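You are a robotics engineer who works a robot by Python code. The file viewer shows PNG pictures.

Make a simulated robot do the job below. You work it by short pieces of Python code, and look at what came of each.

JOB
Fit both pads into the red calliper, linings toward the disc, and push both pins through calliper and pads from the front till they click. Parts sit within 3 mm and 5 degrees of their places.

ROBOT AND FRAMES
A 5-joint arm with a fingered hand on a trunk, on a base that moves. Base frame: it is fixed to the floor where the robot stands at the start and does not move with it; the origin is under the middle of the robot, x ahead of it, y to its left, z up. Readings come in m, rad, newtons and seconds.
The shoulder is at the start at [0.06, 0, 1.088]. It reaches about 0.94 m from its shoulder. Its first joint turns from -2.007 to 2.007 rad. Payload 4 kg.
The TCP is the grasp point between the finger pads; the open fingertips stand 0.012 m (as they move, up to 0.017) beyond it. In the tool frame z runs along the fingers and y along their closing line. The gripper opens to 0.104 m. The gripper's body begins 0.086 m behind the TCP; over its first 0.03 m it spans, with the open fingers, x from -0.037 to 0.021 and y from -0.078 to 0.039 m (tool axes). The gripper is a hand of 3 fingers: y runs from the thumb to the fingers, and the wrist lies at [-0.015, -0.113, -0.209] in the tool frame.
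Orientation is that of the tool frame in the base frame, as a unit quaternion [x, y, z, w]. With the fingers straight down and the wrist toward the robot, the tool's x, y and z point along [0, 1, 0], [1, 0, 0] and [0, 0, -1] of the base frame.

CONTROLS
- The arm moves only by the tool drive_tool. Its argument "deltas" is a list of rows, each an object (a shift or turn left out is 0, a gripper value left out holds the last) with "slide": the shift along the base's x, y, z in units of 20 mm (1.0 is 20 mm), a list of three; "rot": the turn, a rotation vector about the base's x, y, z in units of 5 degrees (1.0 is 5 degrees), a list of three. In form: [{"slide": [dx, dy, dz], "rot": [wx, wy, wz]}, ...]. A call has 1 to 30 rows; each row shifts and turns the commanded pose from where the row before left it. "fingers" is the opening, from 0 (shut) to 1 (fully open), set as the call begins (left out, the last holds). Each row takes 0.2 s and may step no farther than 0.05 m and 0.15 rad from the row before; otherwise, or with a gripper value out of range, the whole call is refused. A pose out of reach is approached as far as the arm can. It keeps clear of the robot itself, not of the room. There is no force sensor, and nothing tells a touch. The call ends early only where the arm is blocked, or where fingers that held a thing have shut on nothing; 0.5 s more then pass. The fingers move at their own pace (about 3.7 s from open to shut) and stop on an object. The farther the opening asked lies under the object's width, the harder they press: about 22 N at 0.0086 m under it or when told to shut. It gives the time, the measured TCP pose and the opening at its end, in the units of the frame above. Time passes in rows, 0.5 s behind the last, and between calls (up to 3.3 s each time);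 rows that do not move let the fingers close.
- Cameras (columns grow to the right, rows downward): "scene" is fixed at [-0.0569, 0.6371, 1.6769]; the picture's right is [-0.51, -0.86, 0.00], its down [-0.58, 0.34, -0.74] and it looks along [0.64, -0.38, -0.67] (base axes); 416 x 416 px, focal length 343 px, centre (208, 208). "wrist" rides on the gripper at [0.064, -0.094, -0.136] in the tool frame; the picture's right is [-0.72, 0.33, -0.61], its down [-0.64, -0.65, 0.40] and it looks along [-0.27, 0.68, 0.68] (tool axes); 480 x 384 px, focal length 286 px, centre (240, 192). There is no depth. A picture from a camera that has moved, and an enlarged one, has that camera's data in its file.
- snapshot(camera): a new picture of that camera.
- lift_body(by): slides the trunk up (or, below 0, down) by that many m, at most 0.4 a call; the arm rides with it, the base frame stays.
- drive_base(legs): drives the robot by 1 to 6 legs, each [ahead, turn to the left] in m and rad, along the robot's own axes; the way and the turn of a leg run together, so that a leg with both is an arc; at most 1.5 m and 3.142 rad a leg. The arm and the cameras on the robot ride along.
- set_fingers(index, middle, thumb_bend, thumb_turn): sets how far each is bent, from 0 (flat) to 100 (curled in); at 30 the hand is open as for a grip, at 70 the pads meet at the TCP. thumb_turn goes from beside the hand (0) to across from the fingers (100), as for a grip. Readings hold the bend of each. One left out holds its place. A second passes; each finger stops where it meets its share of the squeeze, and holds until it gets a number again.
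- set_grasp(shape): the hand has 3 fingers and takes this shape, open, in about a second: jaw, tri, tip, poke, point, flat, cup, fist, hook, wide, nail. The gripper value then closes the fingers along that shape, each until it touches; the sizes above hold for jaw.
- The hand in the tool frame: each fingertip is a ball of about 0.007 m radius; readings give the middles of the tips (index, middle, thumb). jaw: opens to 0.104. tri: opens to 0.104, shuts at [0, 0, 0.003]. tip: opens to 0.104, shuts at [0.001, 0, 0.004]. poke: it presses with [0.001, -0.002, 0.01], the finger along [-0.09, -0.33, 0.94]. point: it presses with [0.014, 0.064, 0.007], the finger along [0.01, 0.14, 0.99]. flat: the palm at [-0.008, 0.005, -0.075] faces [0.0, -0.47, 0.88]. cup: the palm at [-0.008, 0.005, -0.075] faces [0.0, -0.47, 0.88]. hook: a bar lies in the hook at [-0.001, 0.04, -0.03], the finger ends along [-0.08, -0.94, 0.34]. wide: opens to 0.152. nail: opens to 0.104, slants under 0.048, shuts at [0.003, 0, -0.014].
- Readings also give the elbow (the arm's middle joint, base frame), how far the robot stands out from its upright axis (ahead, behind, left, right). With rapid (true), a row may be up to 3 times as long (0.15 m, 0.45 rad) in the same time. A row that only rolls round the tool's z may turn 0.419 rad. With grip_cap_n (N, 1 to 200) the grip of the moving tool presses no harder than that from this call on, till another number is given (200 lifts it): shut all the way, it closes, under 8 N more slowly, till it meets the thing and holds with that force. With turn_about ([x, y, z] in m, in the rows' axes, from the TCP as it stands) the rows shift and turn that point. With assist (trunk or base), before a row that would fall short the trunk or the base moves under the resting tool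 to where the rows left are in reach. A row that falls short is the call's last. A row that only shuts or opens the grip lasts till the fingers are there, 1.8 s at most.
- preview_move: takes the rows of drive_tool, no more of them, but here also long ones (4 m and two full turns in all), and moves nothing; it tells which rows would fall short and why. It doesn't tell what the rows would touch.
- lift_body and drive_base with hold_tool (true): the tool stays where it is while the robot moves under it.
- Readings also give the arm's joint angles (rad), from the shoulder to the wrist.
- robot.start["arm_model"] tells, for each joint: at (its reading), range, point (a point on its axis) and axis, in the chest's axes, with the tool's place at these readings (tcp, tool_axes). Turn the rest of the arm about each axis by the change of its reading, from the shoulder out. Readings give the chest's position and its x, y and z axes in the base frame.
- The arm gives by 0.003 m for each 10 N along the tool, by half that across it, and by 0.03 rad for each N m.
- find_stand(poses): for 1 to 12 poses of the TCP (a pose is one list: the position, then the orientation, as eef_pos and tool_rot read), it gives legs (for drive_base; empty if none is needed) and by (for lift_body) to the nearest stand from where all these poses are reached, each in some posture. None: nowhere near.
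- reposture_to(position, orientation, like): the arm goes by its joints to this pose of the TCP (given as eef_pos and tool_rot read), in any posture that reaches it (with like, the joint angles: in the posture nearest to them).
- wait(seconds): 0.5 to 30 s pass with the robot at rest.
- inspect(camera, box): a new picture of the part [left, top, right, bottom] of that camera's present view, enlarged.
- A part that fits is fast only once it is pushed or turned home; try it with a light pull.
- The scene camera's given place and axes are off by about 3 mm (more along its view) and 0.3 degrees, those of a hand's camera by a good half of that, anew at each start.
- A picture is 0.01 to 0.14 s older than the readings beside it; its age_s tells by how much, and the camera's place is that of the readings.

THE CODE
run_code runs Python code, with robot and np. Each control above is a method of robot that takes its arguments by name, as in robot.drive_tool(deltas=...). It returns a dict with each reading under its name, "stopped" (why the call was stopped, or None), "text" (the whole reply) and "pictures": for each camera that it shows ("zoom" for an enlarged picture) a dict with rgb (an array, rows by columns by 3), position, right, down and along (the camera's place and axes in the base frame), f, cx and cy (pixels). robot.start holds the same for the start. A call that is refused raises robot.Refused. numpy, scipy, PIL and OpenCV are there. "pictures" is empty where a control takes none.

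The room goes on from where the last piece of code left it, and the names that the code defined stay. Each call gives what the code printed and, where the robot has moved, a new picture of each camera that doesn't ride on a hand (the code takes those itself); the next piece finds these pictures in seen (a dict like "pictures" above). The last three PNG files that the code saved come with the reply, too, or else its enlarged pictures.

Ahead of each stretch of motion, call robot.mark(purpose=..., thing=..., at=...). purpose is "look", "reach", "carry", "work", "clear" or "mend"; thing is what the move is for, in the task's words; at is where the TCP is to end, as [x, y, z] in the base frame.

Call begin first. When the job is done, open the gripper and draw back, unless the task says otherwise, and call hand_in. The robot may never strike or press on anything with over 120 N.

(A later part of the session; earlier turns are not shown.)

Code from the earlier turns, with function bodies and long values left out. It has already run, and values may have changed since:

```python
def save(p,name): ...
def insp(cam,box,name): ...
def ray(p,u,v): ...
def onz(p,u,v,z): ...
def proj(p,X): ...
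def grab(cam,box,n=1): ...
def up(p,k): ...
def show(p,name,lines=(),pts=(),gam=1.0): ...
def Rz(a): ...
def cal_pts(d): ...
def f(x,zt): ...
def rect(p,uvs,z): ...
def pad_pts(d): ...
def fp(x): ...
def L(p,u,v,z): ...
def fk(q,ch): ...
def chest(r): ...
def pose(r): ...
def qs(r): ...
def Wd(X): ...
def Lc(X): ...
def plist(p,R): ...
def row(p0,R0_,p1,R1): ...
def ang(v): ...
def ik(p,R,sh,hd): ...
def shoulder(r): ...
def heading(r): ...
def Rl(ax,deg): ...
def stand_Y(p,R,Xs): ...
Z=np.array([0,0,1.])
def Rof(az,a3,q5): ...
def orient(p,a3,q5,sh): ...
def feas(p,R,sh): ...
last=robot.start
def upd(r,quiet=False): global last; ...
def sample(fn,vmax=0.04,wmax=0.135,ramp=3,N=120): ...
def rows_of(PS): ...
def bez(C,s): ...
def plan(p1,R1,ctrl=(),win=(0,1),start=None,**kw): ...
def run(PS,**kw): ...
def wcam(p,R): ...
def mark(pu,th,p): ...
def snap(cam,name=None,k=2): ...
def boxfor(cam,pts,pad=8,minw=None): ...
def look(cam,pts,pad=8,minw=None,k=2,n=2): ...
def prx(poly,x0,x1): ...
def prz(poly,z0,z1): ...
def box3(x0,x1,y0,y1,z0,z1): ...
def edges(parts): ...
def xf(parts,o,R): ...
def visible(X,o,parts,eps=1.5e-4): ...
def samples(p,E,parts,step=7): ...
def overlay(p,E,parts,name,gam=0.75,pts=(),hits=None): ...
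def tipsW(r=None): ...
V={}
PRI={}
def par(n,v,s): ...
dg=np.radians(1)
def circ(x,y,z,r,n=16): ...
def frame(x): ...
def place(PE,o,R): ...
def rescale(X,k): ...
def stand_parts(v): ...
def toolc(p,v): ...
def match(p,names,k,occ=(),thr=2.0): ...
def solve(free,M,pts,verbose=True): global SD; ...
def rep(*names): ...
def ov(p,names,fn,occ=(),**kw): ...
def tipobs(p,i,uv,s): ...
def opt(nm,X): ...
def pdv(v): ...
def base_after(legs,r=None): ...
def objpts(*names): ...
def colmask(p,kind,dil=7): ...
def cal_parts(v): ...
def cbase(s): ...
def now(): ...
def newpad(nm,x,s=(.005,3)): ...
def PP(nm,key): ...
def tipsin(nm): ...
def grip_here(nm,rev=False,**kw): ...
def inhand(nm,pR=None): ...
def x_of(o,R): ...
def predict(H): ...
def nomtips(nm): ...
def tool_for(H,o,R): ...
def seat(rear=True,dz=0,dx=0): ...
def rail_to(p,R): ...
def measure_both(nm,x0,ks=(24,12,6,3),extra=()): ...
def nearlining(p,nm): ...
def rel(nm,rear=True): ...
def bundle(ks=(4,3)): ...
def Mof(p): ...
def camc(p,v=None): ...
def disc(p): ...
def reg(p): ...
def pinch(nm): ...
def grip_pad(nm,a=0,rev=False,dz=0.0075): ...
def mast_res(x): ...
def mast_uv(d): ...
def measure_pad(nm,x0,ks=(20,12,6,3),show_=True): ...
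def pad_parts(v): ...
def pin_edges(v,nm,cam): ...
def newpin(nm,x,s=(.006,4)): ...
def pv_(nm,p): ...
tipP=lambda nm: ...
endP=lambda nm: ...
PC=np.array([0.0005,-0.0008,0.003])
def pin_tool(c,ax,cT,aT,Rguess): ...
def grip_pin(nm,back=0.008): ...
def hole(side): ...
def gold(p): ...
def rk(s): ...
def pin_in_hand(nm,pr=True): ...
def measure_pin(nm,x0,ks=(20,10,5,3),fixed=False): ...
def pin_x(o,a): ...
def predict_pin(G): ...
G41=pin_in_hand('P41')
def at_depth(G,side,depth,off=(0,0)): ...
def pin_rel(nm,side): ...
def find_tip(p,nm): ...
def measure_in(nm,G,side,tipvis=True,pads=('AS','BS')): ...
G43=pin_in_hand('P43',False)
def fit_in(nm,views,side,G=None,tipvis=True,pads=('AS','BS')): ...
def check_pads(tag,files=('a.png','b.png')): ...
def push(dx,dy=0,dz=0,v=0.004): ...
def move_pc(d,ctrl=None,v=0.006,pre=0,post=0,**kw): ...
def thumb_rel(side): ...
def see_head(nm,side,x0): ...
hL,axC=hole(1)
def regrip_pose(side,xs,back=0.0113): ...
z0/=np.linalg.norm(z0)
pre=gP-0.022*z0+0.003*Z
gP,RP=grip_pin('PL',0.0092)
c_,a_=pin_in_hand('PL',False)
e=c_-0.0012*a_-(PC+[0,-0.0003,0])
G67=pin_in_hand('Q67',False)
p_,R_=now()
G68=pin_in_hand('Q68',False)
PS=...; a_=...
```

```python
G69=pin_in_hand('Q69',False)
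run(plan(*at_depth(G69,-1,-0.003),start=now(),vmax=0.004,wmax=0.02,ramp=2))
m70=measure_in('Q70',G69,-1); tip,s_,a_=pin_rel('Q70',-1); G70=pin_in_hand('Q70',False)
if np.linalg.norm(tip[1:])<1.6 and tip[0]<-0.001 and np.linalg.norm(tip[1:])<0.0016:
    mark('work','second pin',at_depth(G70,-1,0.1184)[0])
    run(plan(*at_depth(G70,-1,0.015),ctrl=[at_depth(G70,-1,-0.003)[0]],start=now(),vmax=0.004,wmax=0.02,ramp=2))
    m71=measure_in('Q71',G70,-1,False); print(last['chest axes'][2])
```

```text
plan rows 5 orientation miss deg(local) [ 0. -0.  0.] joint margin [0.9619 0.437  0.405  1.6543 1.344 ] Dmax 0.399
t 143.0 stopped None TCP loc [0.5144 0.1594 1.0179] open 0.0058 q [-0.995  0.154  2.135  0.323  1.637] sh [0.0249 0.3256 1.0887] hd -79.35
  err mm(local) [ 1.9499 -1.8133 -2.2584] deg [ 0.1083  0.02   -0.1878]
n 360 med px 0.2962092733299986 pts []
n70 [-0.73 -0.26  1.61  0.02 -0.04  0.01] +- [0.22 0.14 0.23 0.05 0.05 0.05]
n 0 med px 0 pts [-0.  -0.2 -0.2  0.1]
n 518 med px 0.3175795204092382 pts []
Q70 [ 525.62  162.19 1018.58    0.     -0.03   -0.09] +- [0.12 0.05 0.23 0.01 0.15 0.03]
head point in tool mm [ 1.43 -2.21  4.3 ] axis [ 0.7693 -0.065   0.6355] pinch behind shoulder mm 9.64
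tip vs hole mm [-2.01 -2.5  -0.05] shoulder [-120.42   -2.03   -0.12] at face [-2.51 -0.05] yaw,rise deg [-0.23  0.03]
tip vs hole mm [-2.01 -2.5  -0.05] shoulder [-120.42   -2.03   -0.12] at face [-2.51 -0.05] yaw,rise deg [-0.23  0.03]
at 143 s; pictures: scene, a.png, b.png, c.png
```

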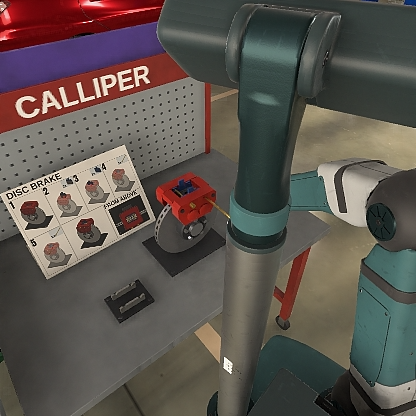

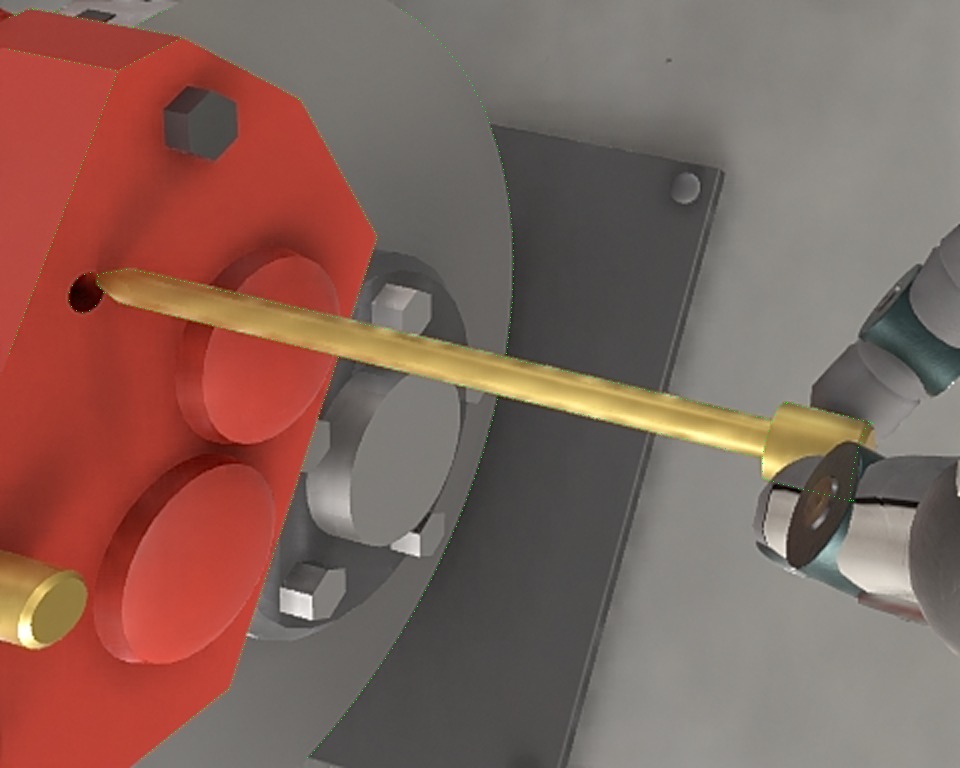

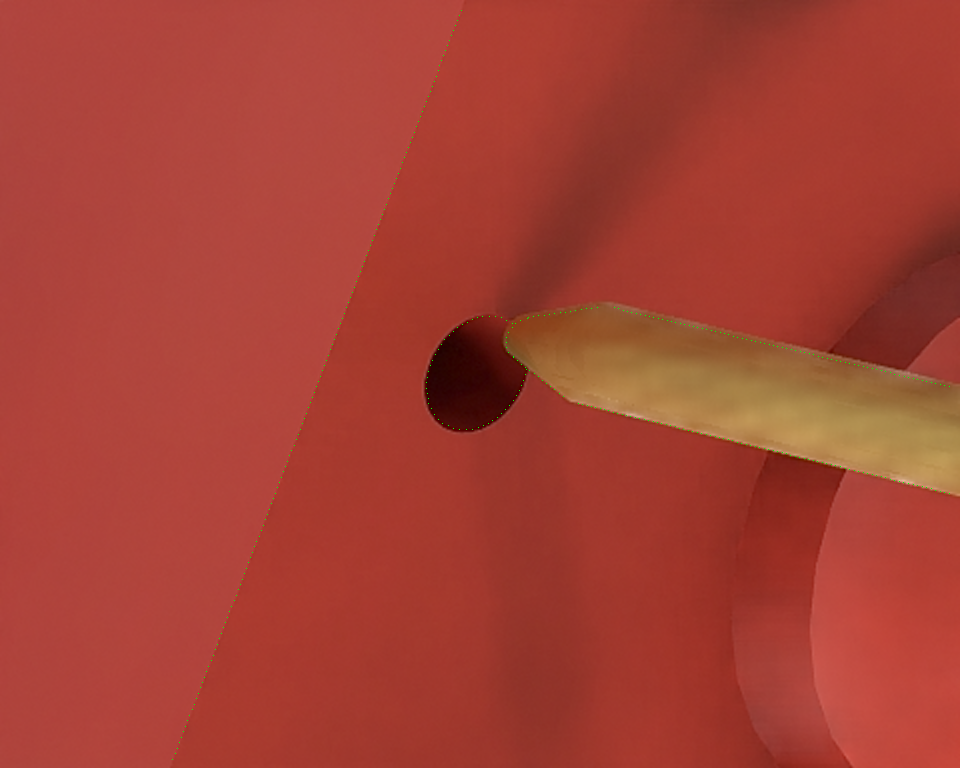

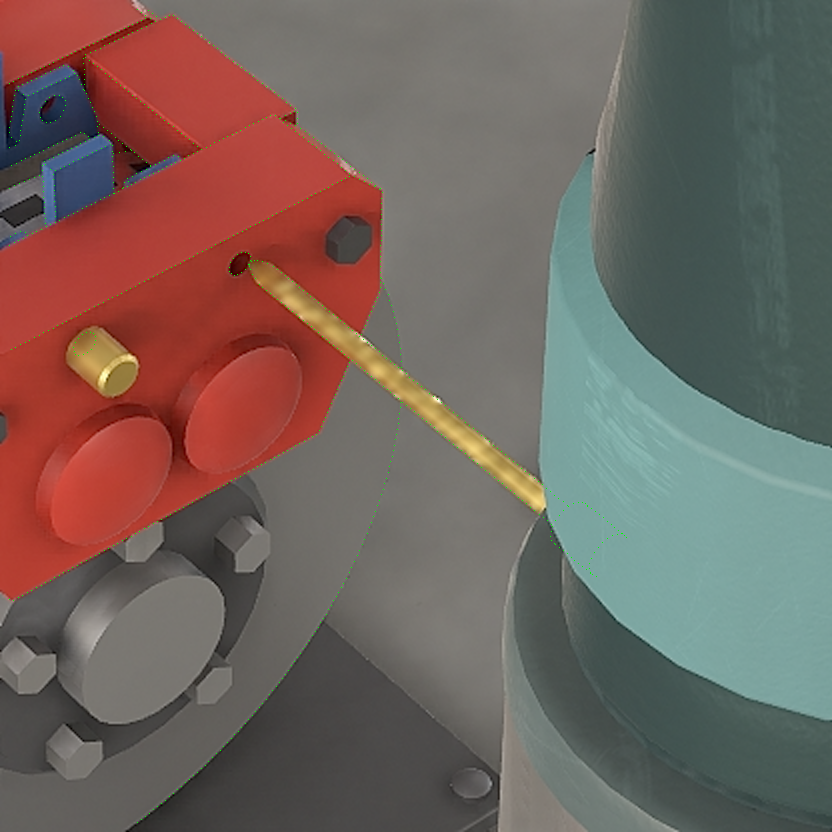

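```python
run(plan(*at_depth(G70,-1,-0.002,(-0.0003,0)),start=now(),vmax=0.002,wmax=0.02,ramp=1))
m71=measure_in('Q71',G70,-1); tip,s_,a_=pin_rel('Q71',-1); G71=pin_in_hand('Q71',False)
if np.linalg.norm(tip[1:])<0.0014:
    mark('work','second pin',at_depth(G71,-1,0.1184)[0])
    run(plan(*at_depth(G71,-1,0.015),ctrl=[at_depth(G71,-1,-0.002)[0]],start=now(),vmax=0.004,wmax=0.02,ramp=2))
    m72=measure_in('Q72',G71,-1,False); print(last['chest axes'][2])
```

```text
plan rows 1 orientation miss deg(local) [ 0. -0. -0.] joint margin [0.9615 0.466  0.4296 1.6848 1.3646] Dmax 0.401
t 143.6 stopped None TCP loc [0.5131 0.1617 1.0187] open 0.0058 q [-0.997  0.15   2.136  0.325  1.632] sh [0.025  0.3256 1.0887] hd -79.35
  err mm(local) [-0.537   0.78   -0.9435] deg [-0.0334  0.0423  0.2156]
n 360 med px 0.2618935525596564 pts []
n71 [ 0.64 -0.66  1.27 -0.    0.03 -0.  ] +- [0.22 0.14 0.23 0.05 0.05 0.05]
n 0 med px 0 pts [-0.  -0.2 -0.2  0.1]
n 524 med px 0.3081705076385175 pts []
Q71 [ 525.6   164.01 1019.05    0.      0.11    0.4 ] +- [0.12 0.05 0.22 0.01 0.14 0.03]
head point in tool mm [ 1.45 -2.24  4.26] axis [ 0.7687 -0.0654  0.6362] pinch behind shoulder mm 9.62
tip vs hole mm [-2.03  0.33  0.14] shoulder [-120.43   -0.21    0.36] at face [0.34 0.13] yaw,rise deg [ 0.26 -0.11]
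tip vs hole mm [-2.03  0.33  0.14] shoulder [-120.43   -0.21    0.36] at face [0.34 0.13] yaw,rise deg [ 0.26 -0.11]
plan rows 6 orientation miss deg(local) [ 0. -0.  0.] joint margin [0.9482 0.4656 0.4308 1.6693 1.3503] Dmax 0.415
t 145.1 stopped None TCP loc [0.531  0.1604 1.0187] open 0.0058 q [-1.009  0.19   2.084  0.337  1.655] sh [0.025  0.3256 1.0887] hd -79.35
  err mm(local) [ 0.3527 -0.8544 -0.8613] deg [-0.0675 -0.1666 -0.1278]
n 437 med px 0.3006075340807627 pts []
n72 [-0.77  0.52  0.86  0.1   0.09  0.01] +- [0.17 0.13 0.21 0.05 0.05 0.05]
n 491 med px 0.29533343242300397 pts []
Q72 [ 542.27  164.   1018.7    -0.     -0.02    0.07] +- [0.16 0.05 0.28 0.01 0.26 0.03]
head point in tool mm [ 1.43 -2.22  4.24] axis [ 0.7678 -0.0654  0.6374] pinch behind shoulder mm 9.6
tip vs hole mm [14.65 -0.4   0.04] shoulder [-103.76   -0.26    0.  ] at face [-0.38  0.04] yaw,rise deg [-0.07  0.02]
[0.0003, 0.0, 1.0]
at 145 s; pictures: scene, a.png, b.png, c.png
```

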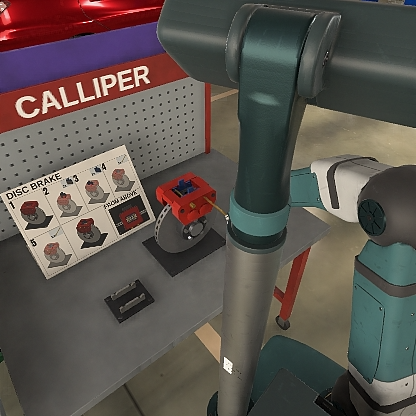

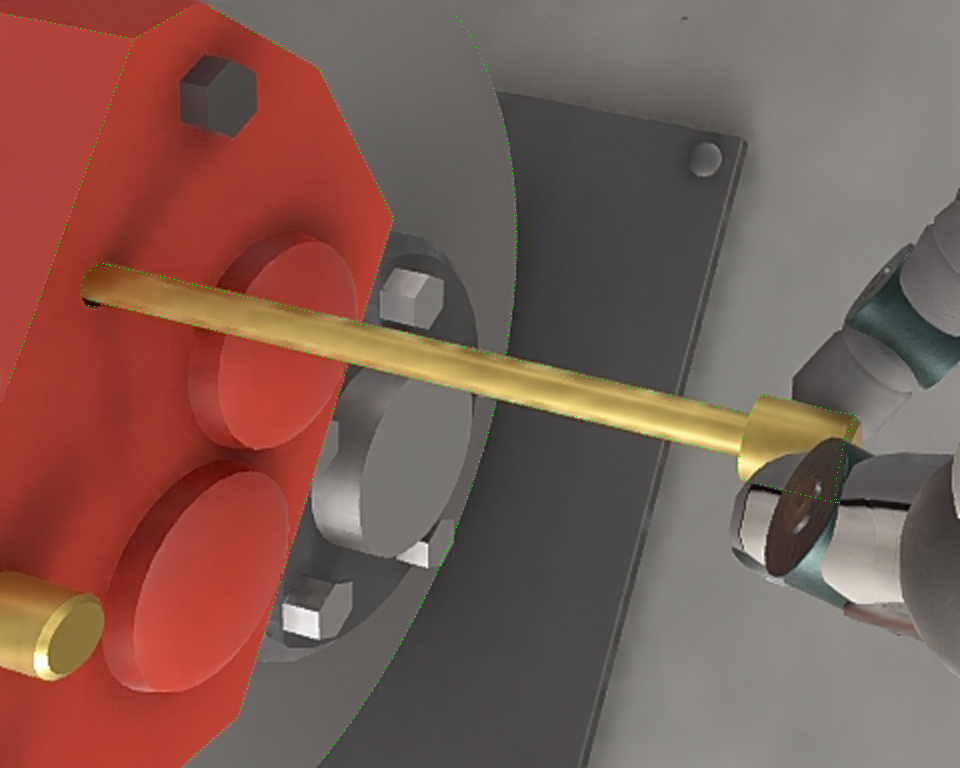

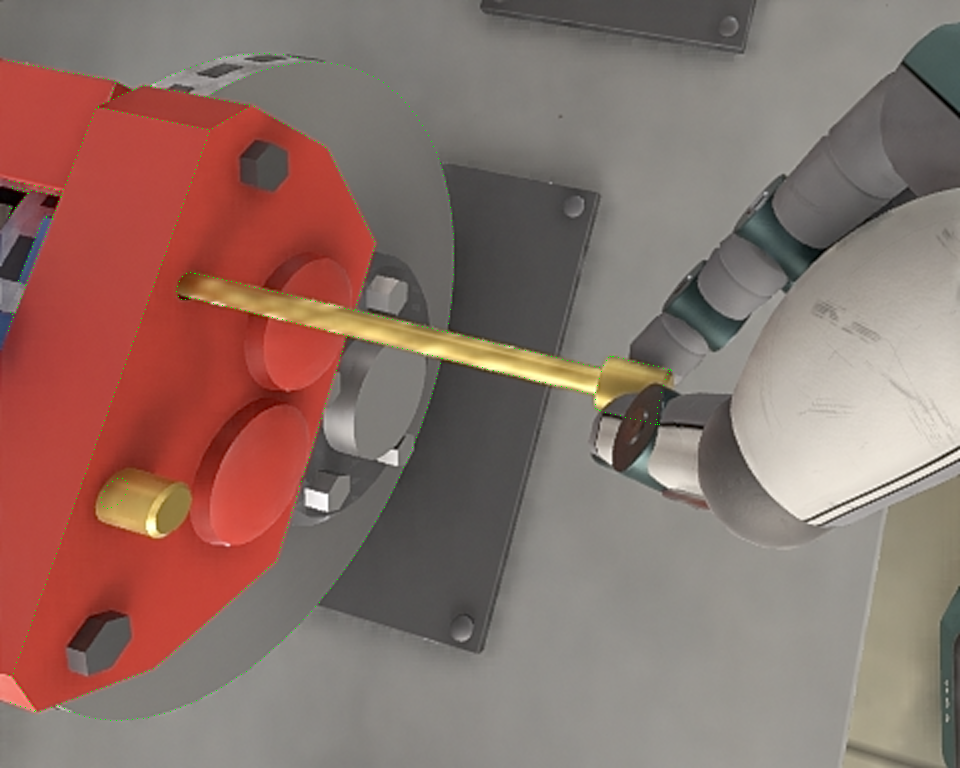

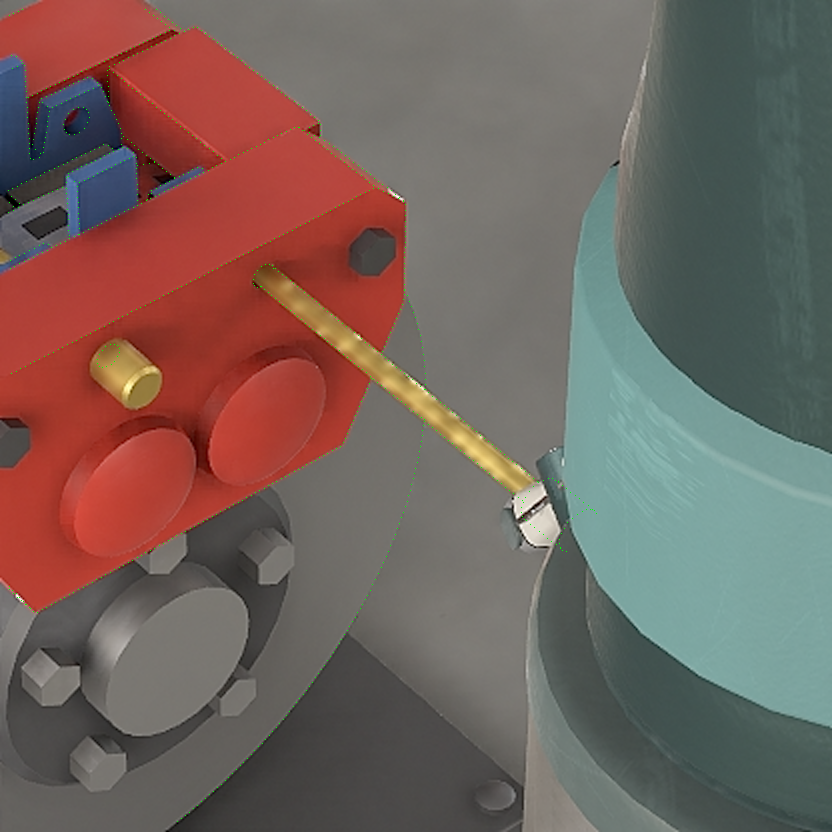

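```python
G72=pin_in_hand('Q72',False); push(0.064,0.0003,0.0,v=0.007)
m73=measure_in('Q73',(G72[0]-0.0017*G72[1],G72[1]),-1,False); print(last['chest axes'][2]); tip,s_,a_=pin_rel('Q73',-1); G73=pin_in_hand('Q73',False)
if np.linalg.norm(tip[1:])<0.0012 and tip[0]>0.069:
    push(-s_[0]-0.006,-0.6*s_[1],-0.5*s_[2],v=0.006)
    m74=measure_in('Q74',G73,-1,False); print(last['chest axes'][2])
```

```text
plan rows 11 orientation miss deg(local) [ 0. -0.  0.] joint margin [0.9065 0.5058 0.4816 1.5965 1.2997] Dmax 0.474
t 147.8 stopped None TCP loc [0.5891 0.1606 1.0188] open 0.0058 q [-1.049  0.339  1.873  0.417  1.7  ] sh [0.0239 0.3248 1.0882] hd -79.35
  err mm(local) [-5.2733 -0.8238 -0.7163] deg [0.0625 0.5313 0.1251]
n 947 med px 0.37177595017228054 pts []
n73 [-0.3   0.79  0.31  0.06 -0.09 -0.07] +- [0.06 0.08 0.11 0.05 0.03 0.04]
n 425 med px 0.6478627433150477 pts []
Q73 [ 598.33  164.71 1017.75    0.     -0.54    0.06] +- [0.1  0.03 0.24 0.01 0.22 0.06]
head point in tool mm [-0.89 -1.91  3.19] axis [ 0.7764 -0.0743  0.6259] pinch behind shoulder mm 7.13
tip vs hole mm [70.7   0.16  0.18] shoulder [-47.7    0.31  -0.95] at face [ 0.25 -0.49] yaw,rise deg [-0.07  0.54]
[-0.001, -0.0003, 1.0]
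tip vs hole mm [70.7   0.16  0.18] shoulder [-47.7    0.31  -0.95] at face [ 0.25 -0.49] yaw,rise deg [-0.07  0.54]
plan rows 8 orientation miss deg(local) [ 0. -0.  0.] joint margin [0.8849 0.6515 0.6927 1.5294 1.276 ] Dmax 0.511
t 149.9 stopped None TCP loc [0.6318 0.161  1.0193] open 0.0051 q [-1.072  0.443  1.71   0.48   1.726] sh [0.0241 0.3249 1.0882] hd -79.35
  err mm(local) [ 1.1854 -0.3864 -0.2599] deg [-0.0105 -0.0325 -0.0538]
n 1091 med px 0.4019380680354232 pts []
n74 [-0.04 -0.34  0.72  0.09 -0.   -0.01] +- [0.03 0.06 0.1  0.05 0.03 0.03]
n 237 med px 0.7224521387379237 pts []
Q74 [ 641.7   163.82 1018.67   -0.     -0.17    0.8 ] +- [0.15 0.03 0.5  0.01 0.48 0.08]
head point in tool mm [-0.36 -1.8   3.47] axis [ 0.7668 -0.0813  0.6367] pinch behind shoulder mm 7.72
tip vs hole mm [114.07   0.69   0.32] shoulder [-4.33 -0.68 -0.02] at face [-0.63 -0.01] yaw,rise deg [0.66 0.16]
[-0.0009, -0.0001, 1.0]
at 150 s; pictures: scene, a.png, b.png, c.png
```

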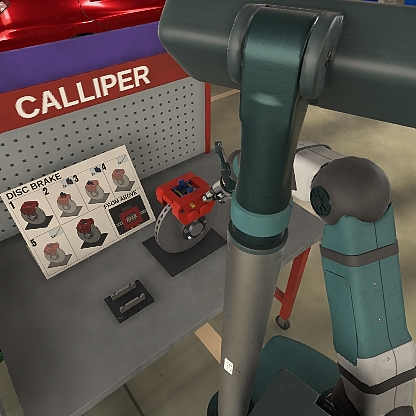

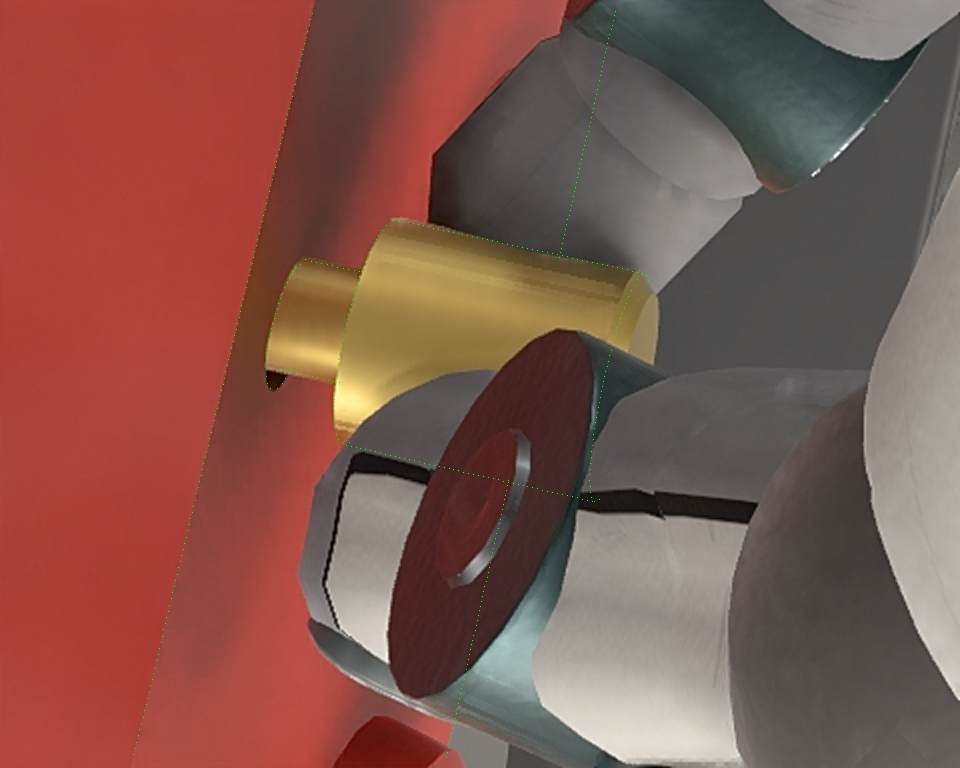

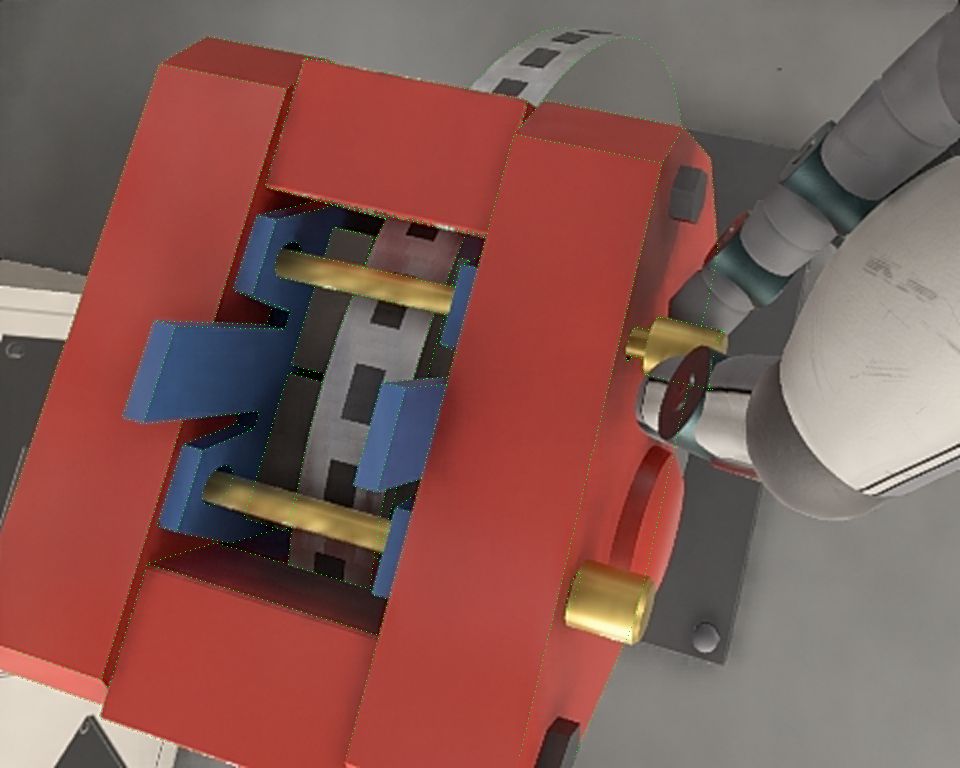

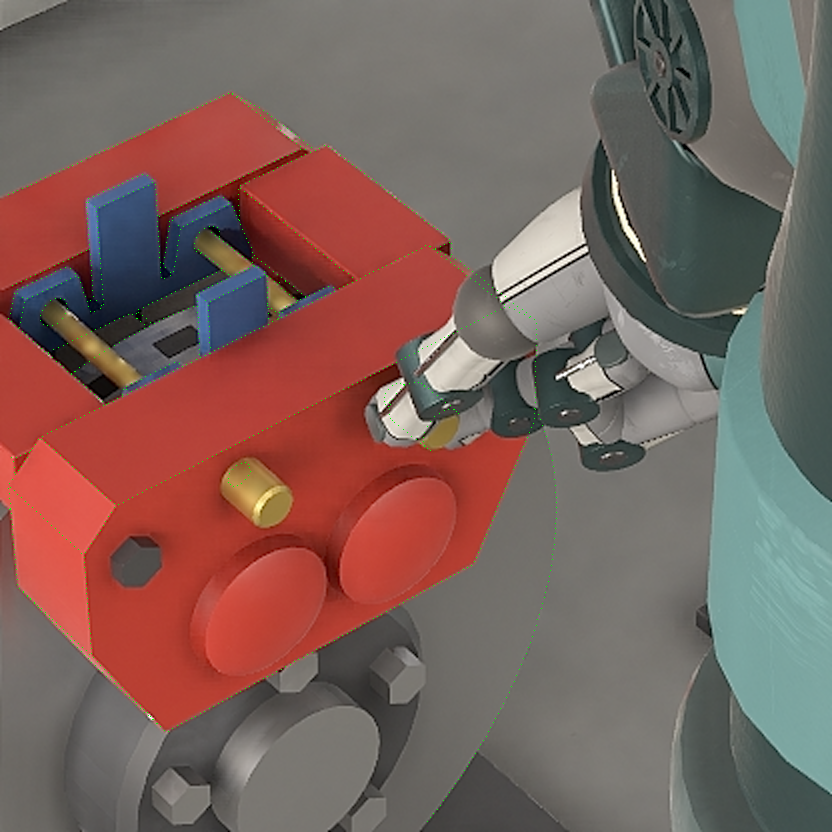

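```python
push(0.0052,0.0006,0.0,v=0.002)
h75=see_head('Q75',-1,-0.001); pin_in_hand('Q75')
push(0.0045,0.0001,0.0,v=0.0015)
h76=see_head('Q76',-1,0.0); pin_in_hand('Q76');
```

```text
plan rows 4 orientation miss deg(local) [-0. -0. -0.] joint margin [0.8822 0.756  0.8552 1.5202 1.2716] Dmax 0.517
t 151.0 stopped None TCP loc [0.6346 0.1621 1.0206] open 0.0051 q [-1.075  0.454  1.695  0.483  1.73 ] sh [0.0237 0.325  1.0882] hd -79.35
  err mm(local) [-2.2224  0.8142  0.5784] deg [-0.0612 -0.0353  0.1512]
n 1075 med px 0.38052221802758535 pts []
n 54 med px 0.5436403821458689 pts []
tip vs hole mm [118.41   0.08   0.01] shoulder [0.01 0.18 0.  ] at face [0.18 0.  ] yaw,rise deg [-0.05  0.  ]
pressing tip vs hole mm [-7.87  2.35  2.34]
chest tilt [-0.0013, -0.0001, 1.0] [[0.0012, 0.0083, 0.0042], [-0.0081, -0.0025, -0.058], [0.0004, -0.0128, 0.0019]]
head point in tool mm [-0.02 -1.87  3.24] axis [ 0.7709 -0.0681  0.6333] pinch behind shoulder mm 7.82
plan rows 5 orientation miss deg(local) [ 0.  0. -0.] joint margin [0.8794 0.7671 0.8711 1.5165 1.2699] Dmax 0.52
t 152.3 stopped None TCP loc [0.637  0.1619 1.0196] open 0.0051 q [-1.075  0.461  1.682  0.497  1.731] sh [0.0228 0.3254 1.0882] hd -79.35
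  err mm(local) [-3.3355  0.0192 -0.1107] deg [ 0.1283  0.248  -0.0351]
n 1074 med px 0.36581257622569263 pts []
n 53 med px 0.4231666414507659 pts []
tip vs hole mm [118.4    0.05   0.01] shoulder [-0.    0.15  0.  ] at face [0.15 0.  ] yaw,rise deg [-0.05  0.  ]
pressing tip vs hole mm [-7.09  2.06  2.49]
chest tilt [-0.0023, -0.0003, 1.0] [[0.0012, 0.0083, 0.0042], [-0.0081, -0.0025, -0.058], [-0.0021, -0.0126, 0.0023]]
head point in tool mm [-0.8  -1.94  2.94] axis [ 0.7727 -0.0713  0.6308] pinch behind shoulder mm 7.04
at 152 s; pictures: scene, a.png, b.png
```

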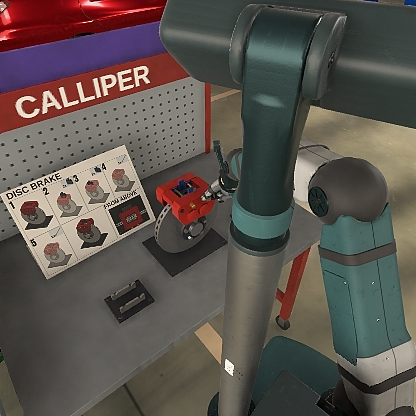

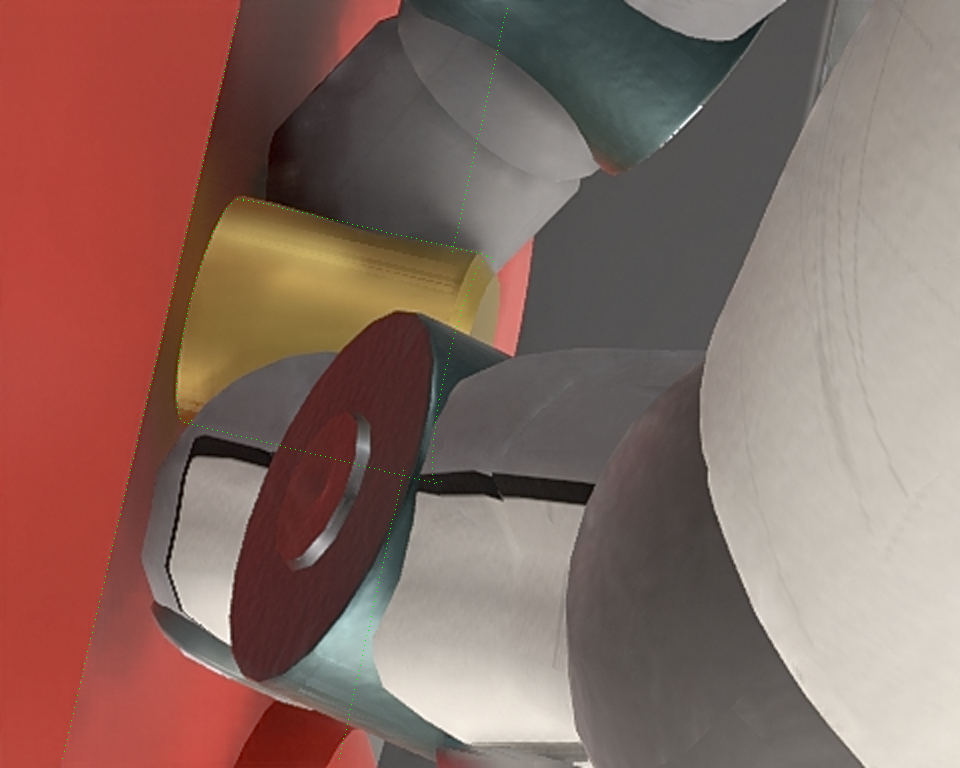

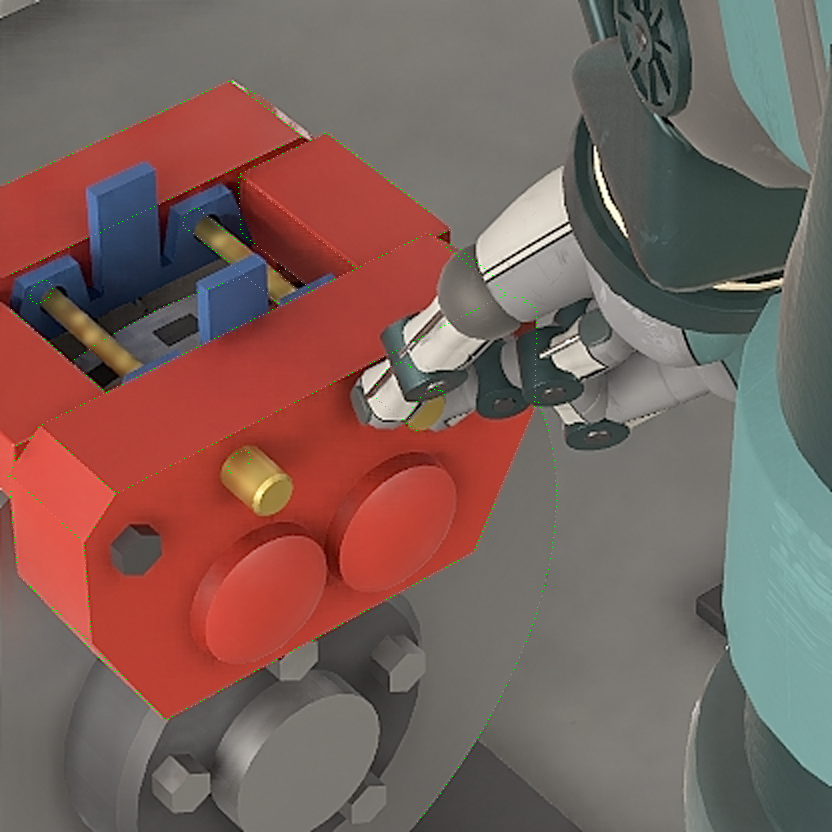

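```python
push(-0.0188,0.0,0.0,v=0.004)
h77=see_head('Q77',-1,-0.0005); pin_in_hand('Q77');
```

```text
plan rows 6 orientation miss deg(local) [ 0. -0.  0.] joint margin [0.882  0.7259 0.8091 1.512  1.2711] Dmax 0.519
t 153.8 stopped None TCP loc [0.6315 0.1627 1.0186] open 0.005 q [-1.073  0.431  1.73   0.459  1.721] sh [0.0266 0.3253 1.0888] hd -79.23
  err mm(local) [13.6496  1.2598 -1.2699] deg [-0.1989 -0.755   0.3197]
n 1026 med px 0.39486114105398795 pts []
n 18 med px 1.5035954584351936 pts []
tip vs hole mm [117.87   0.07   0.  ] shoulder [-0.54  0.08  0.  ] at face [0.08 0.  ] yaw,rise deg [-0.01 -0.  ]
pressing tip vs hole mm [-11.04   2.9    2.25]
chest tilt [0.0016, 0.0, 1.0] [[0.0012, 0.0083, 0.0042], [-0.0081, -0.0025, -0.058], [0.0007, -0.0119, 0.0023]]
head point in tool mm [ 2.27 -1.56  4.58] axis [ 0.7681 -0.06    0.6375] pinch behind shoulder mm 10.41
at 154 s; pictures: scene, a.png, b.png
```

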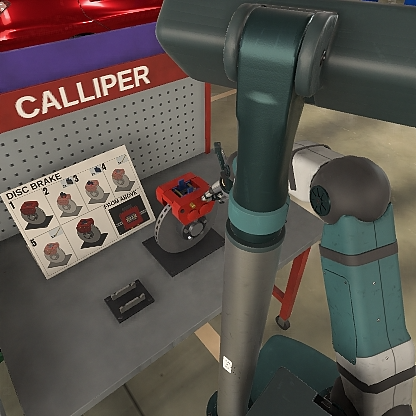

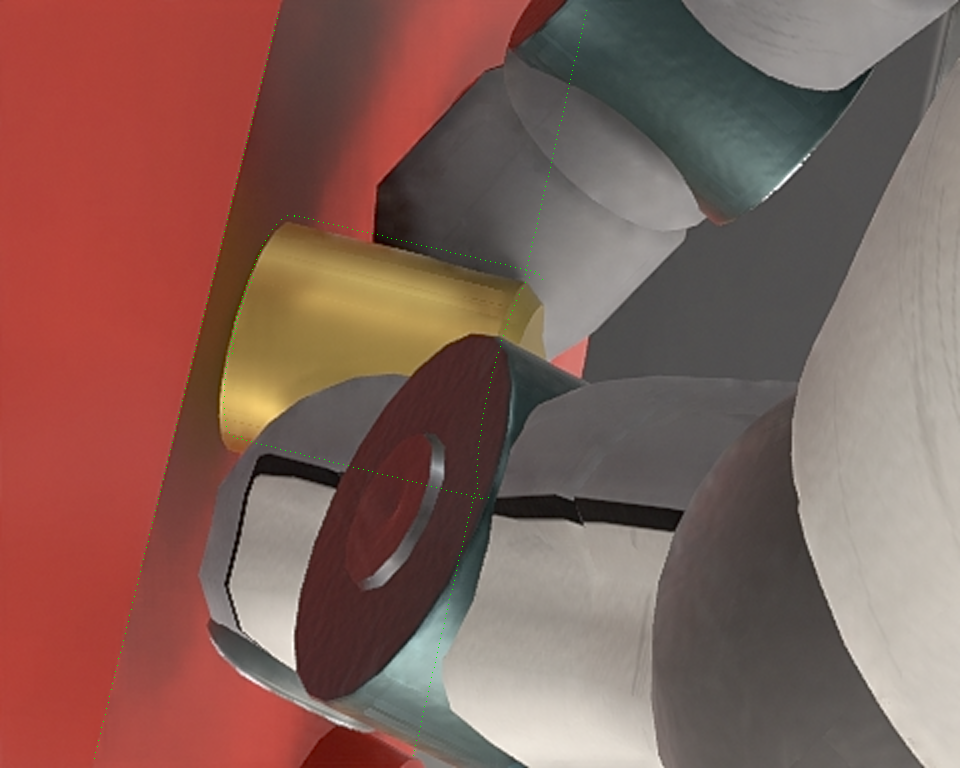

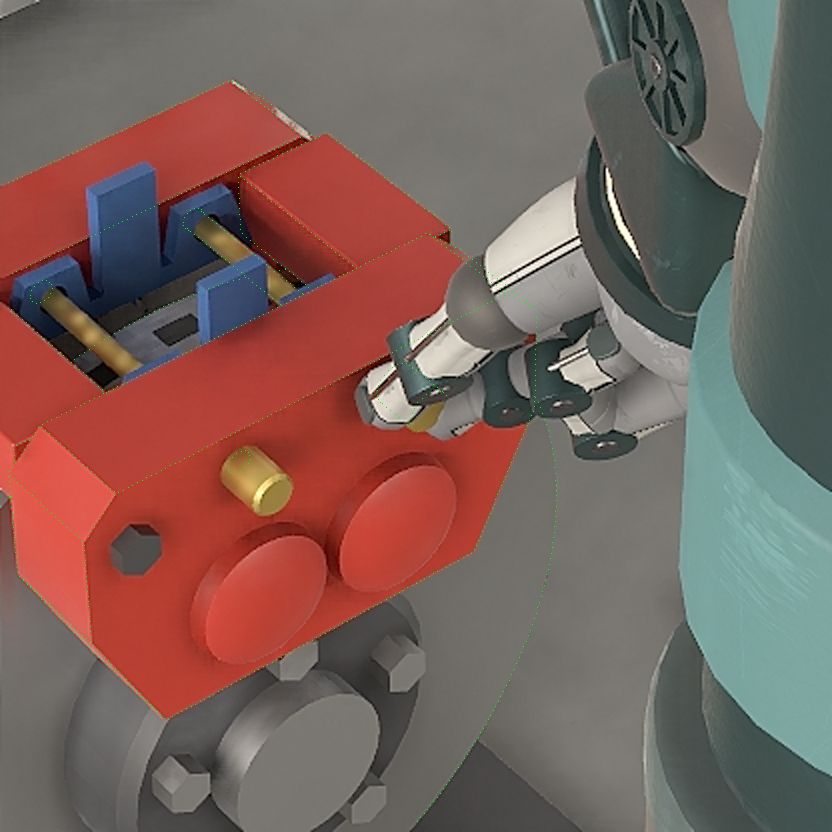

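```python
upd(robot.wait(seconds=0.6))
def see_head(nm,side,x0):
    h_,ax=hole(side); o,R=frame(V['C']); top=np.array([o+R@[x,y,z] for x,z in ((-.06,-.03),(-.06,0),(.06,0)) for y in (-.07,.07)])
    ends=np.array([h_-0.028*ax,h_+0.004*ax]); a=look('wrist',ends,10); c=look('wrist',top,4); b=look('scene',ends,6); reg(a); n='n%d'%a['id']; PRI[n][1][:3]=.001
    for p in (c,a): p['mask']=colmask(p,'rb',9)&~colmask(p,'g',6)
    for k in (14,8,4,3): solve([n],match(c,['C','AS','BS'],k)+match(a,['C'],k*1.5),[],k==3)
    newpin(nm,pin_x(h_+x0*ax,ax)); PRI[nm][1][:]=[.003,.0006,.0002,1e-4,.1*dg,.2*dg]; g=gold(a); q=pv_(nm,g); best=[]
    def only(M,f): return [(p,n_,I[s],T[s],m[s],nn[s]) for p,n_,I,T,m,nn in M for s in [f(I)]]
    for k in (20,10): solve([nm],only(match(g,[q],k),lambda I:I<6),[],False)
    xx=V[nm].copy(); xx[0]=PRI[nm][0][0]
    for dx in np.arange(-.004,.004,.00025):
        V[nm]=xx+[dx,0,0,0,0,0]; best.append((sum(len(m[2]) for m in only(match(g,[q],4,thr=3),lambda I:(I>=14)&(I<38))),dx))
    V[nm]=xx+[max(best)[1],0,0,0,0,0]
    for k in (8,5,3): solve([nm],only(match(g,[q],k),lambda I:I<38),[],k==3)
    pin_rel(nm,side); thumb_rel(side); print('chest tilt',last['chest axes'][2],last['fingertips'])
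    ov(a,[q,'C'],'a.png'); ov(b,[pv_(nm,b),'C'],'b.png'); return a,c,b
hL78=see_head('P78',1,-0.001); import shutil; shutil.copy('a.png','c.png')
h78=see_head('Q78',-1,-0.0005); pin_in_hand('Q78');
```

```text
t 154.4 stopped None TCP loc [0.6313 0.1627 1.0187] open 0.005 q [-1.073  0.431  1.73   0.459  1.721] sh [0.0266 0.3255 1.0888] hd -79.35
n 1038 med px 0.38991924986701765 pts []
n 60 med px 0.3607667654177211 pts []
tip vs hole mm [117.41   0.23   0.02] shoulder [-1.    0.2   0.01] at face [0.2  0.01] yaw,rise deg [0.01 0.  ]
pressing tip vs hole mm [-11.59 -45.07   2.4 ]
chest tilt [0.0016, 0.0001, 1.0] [[0.0012, 0.0083, 0.0042], [-0.0081, -0.0025, -0.058], [0.0007, -0.0119, 0.0023]]
n 1034 med px 0.3777829390117502 pts []
n 48 med px 0.5222286187992476 pts []
tip vs hole mm [117.36   0.4    0.  ] shoulder [-1.04  0.53  0.  ] at face [0.53 0.  ] yaw,rise deg [-0.06 -0.  ]
pressing tip vs hole mm [-11.57   2.86   2.37]
chest tilt [0.0016, 0.0001, 1.0] [[0.0012, 0.0083, 0.0042], [-0.0081, -0.0025, -0.058], [0.0007, -0.0119, 0.0023]]
head point in tool mm [ 2.02 -1.9   4.87] axis [ 0.7685 -0.0596  0.6371] pinch behind shoulder mm 10.43
at 154 s; pictures: scene, c.png, a.png, b.png
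```

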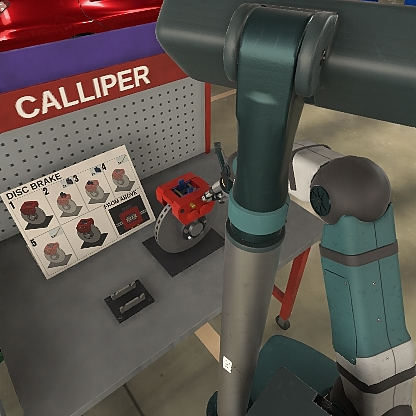

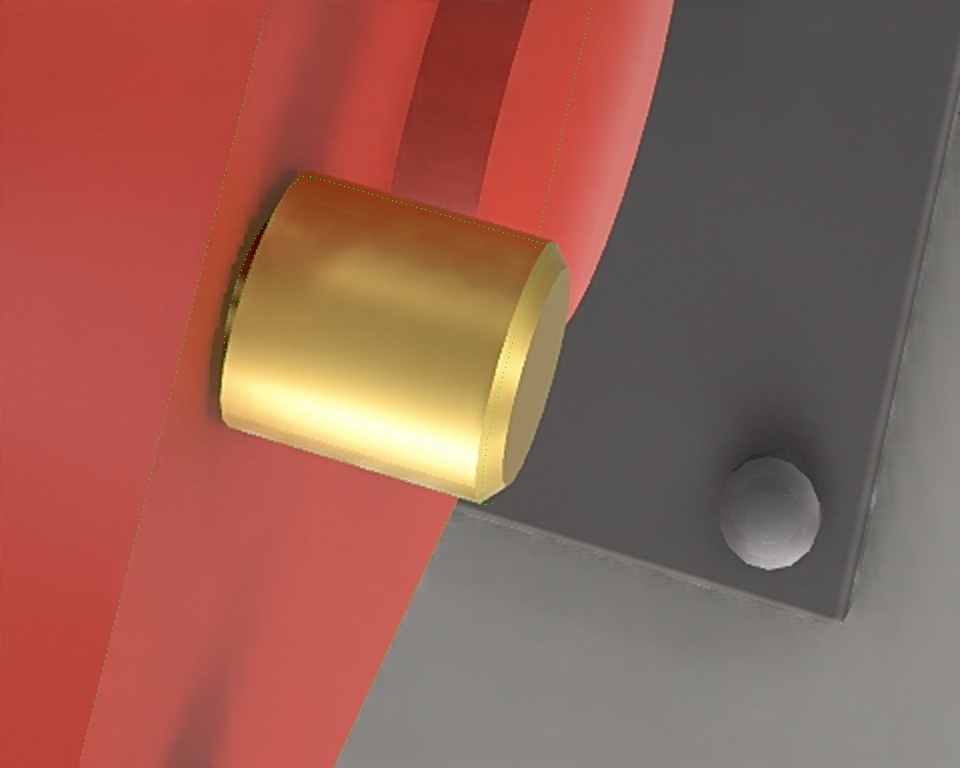

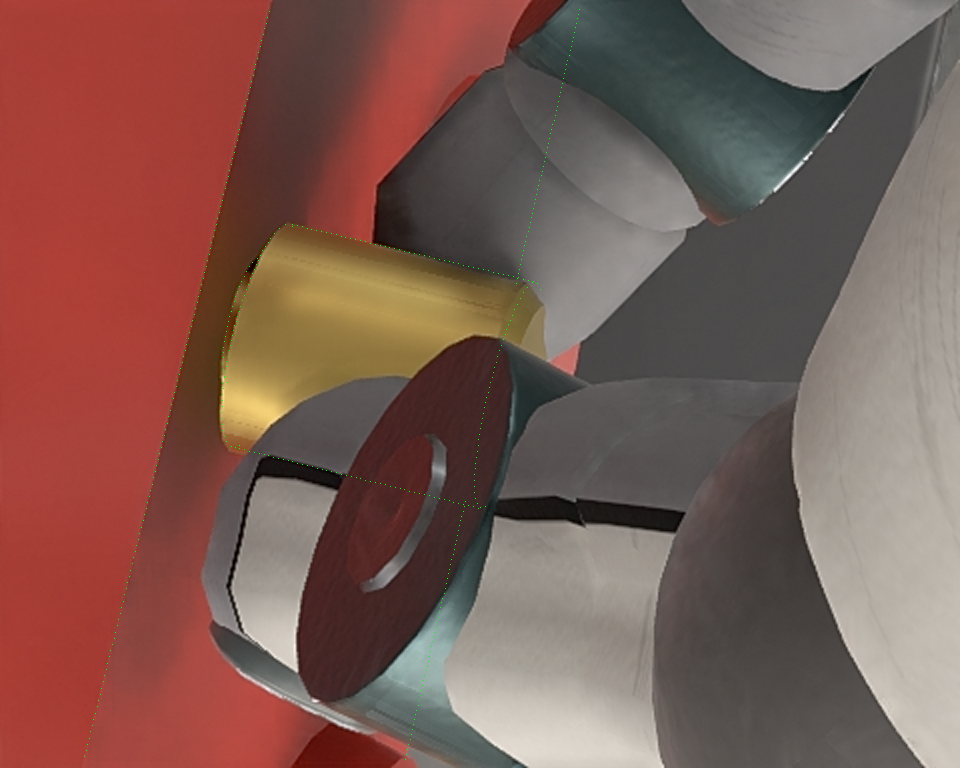

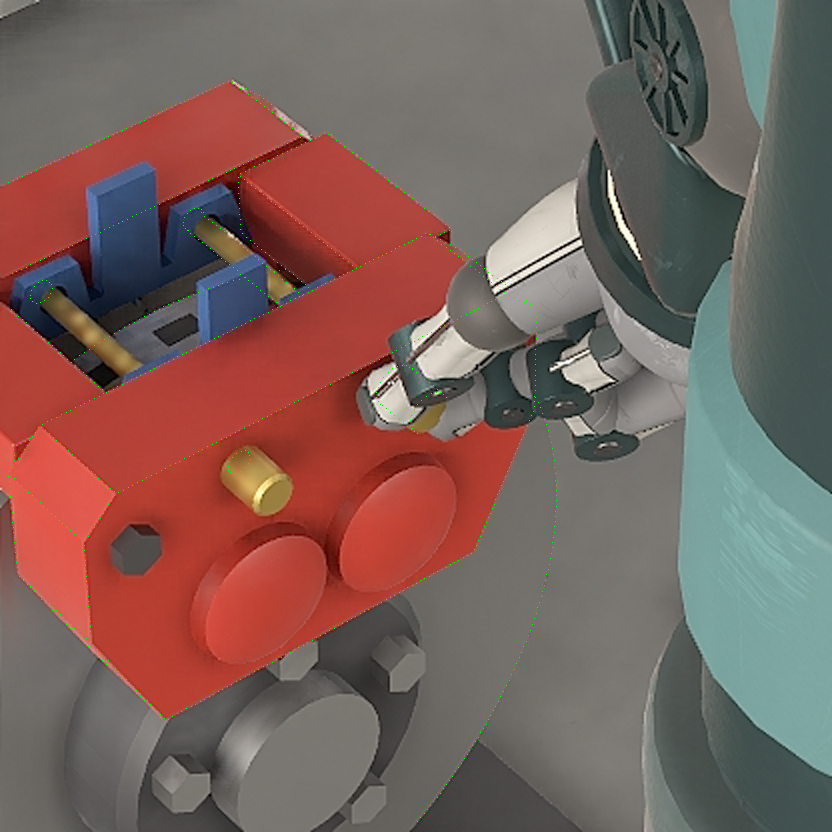

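```python
p_,R_=now(); mark('work','second pin',p_+axC*0.002)
r=push(0.0175,-0.0002,0,v=0.003)
print(last['chest axes'][2],last['fingertips'],last['opening'])
a,c,b=see_head('Qh1',-1,0.0)
```

```text
plan rows 7 orientation miss deg(local) [ 0. -0.  0.] joint margin [0.8768 0.7482 0.836  1.5228 1.2715] Dmax 0.524
t 156.2 stopped None TCP loc [0.6364 0.1608 1.0197] open 0.0049 q [-1.075  0.461  1.682  0.497  1.724] sh [0.0231 0.3256 1.0887] hd -79.35
  err mm(local) [-13.3381  -1.2981  -0.0517] deg [0.1094 0.8156 0.0576]
[-0.0019, -0.0002, 1.0] [[0.0012, 0.0083, 0.0042], [-0.0081, -0.0025, -0.058], [-0.0037, -0.0114, 0.0011]] 0.0049
n 1076 med px 0.3790614358935766 pts []
n 51 med px 0.5650793649426339 pts []
tip vs hole mm [117.94  -0.05   0.01] shoulder [-0.46 -0.05  0.01] at face [-0.05  0.01] yaw,rise deg [-0.  0.]
pressing tip vs hole mm [-7.16  1.6   2.28]
chest tilt [-0.0019, -0.0002, 1.0] [[0.0012, 0.0083, 0.0042], [-0.0081, -0.0025, -0.058], [-0.0037, -0.0114, 0.0011]]
at 156 s; pictures: scene, a.png, b.png
```

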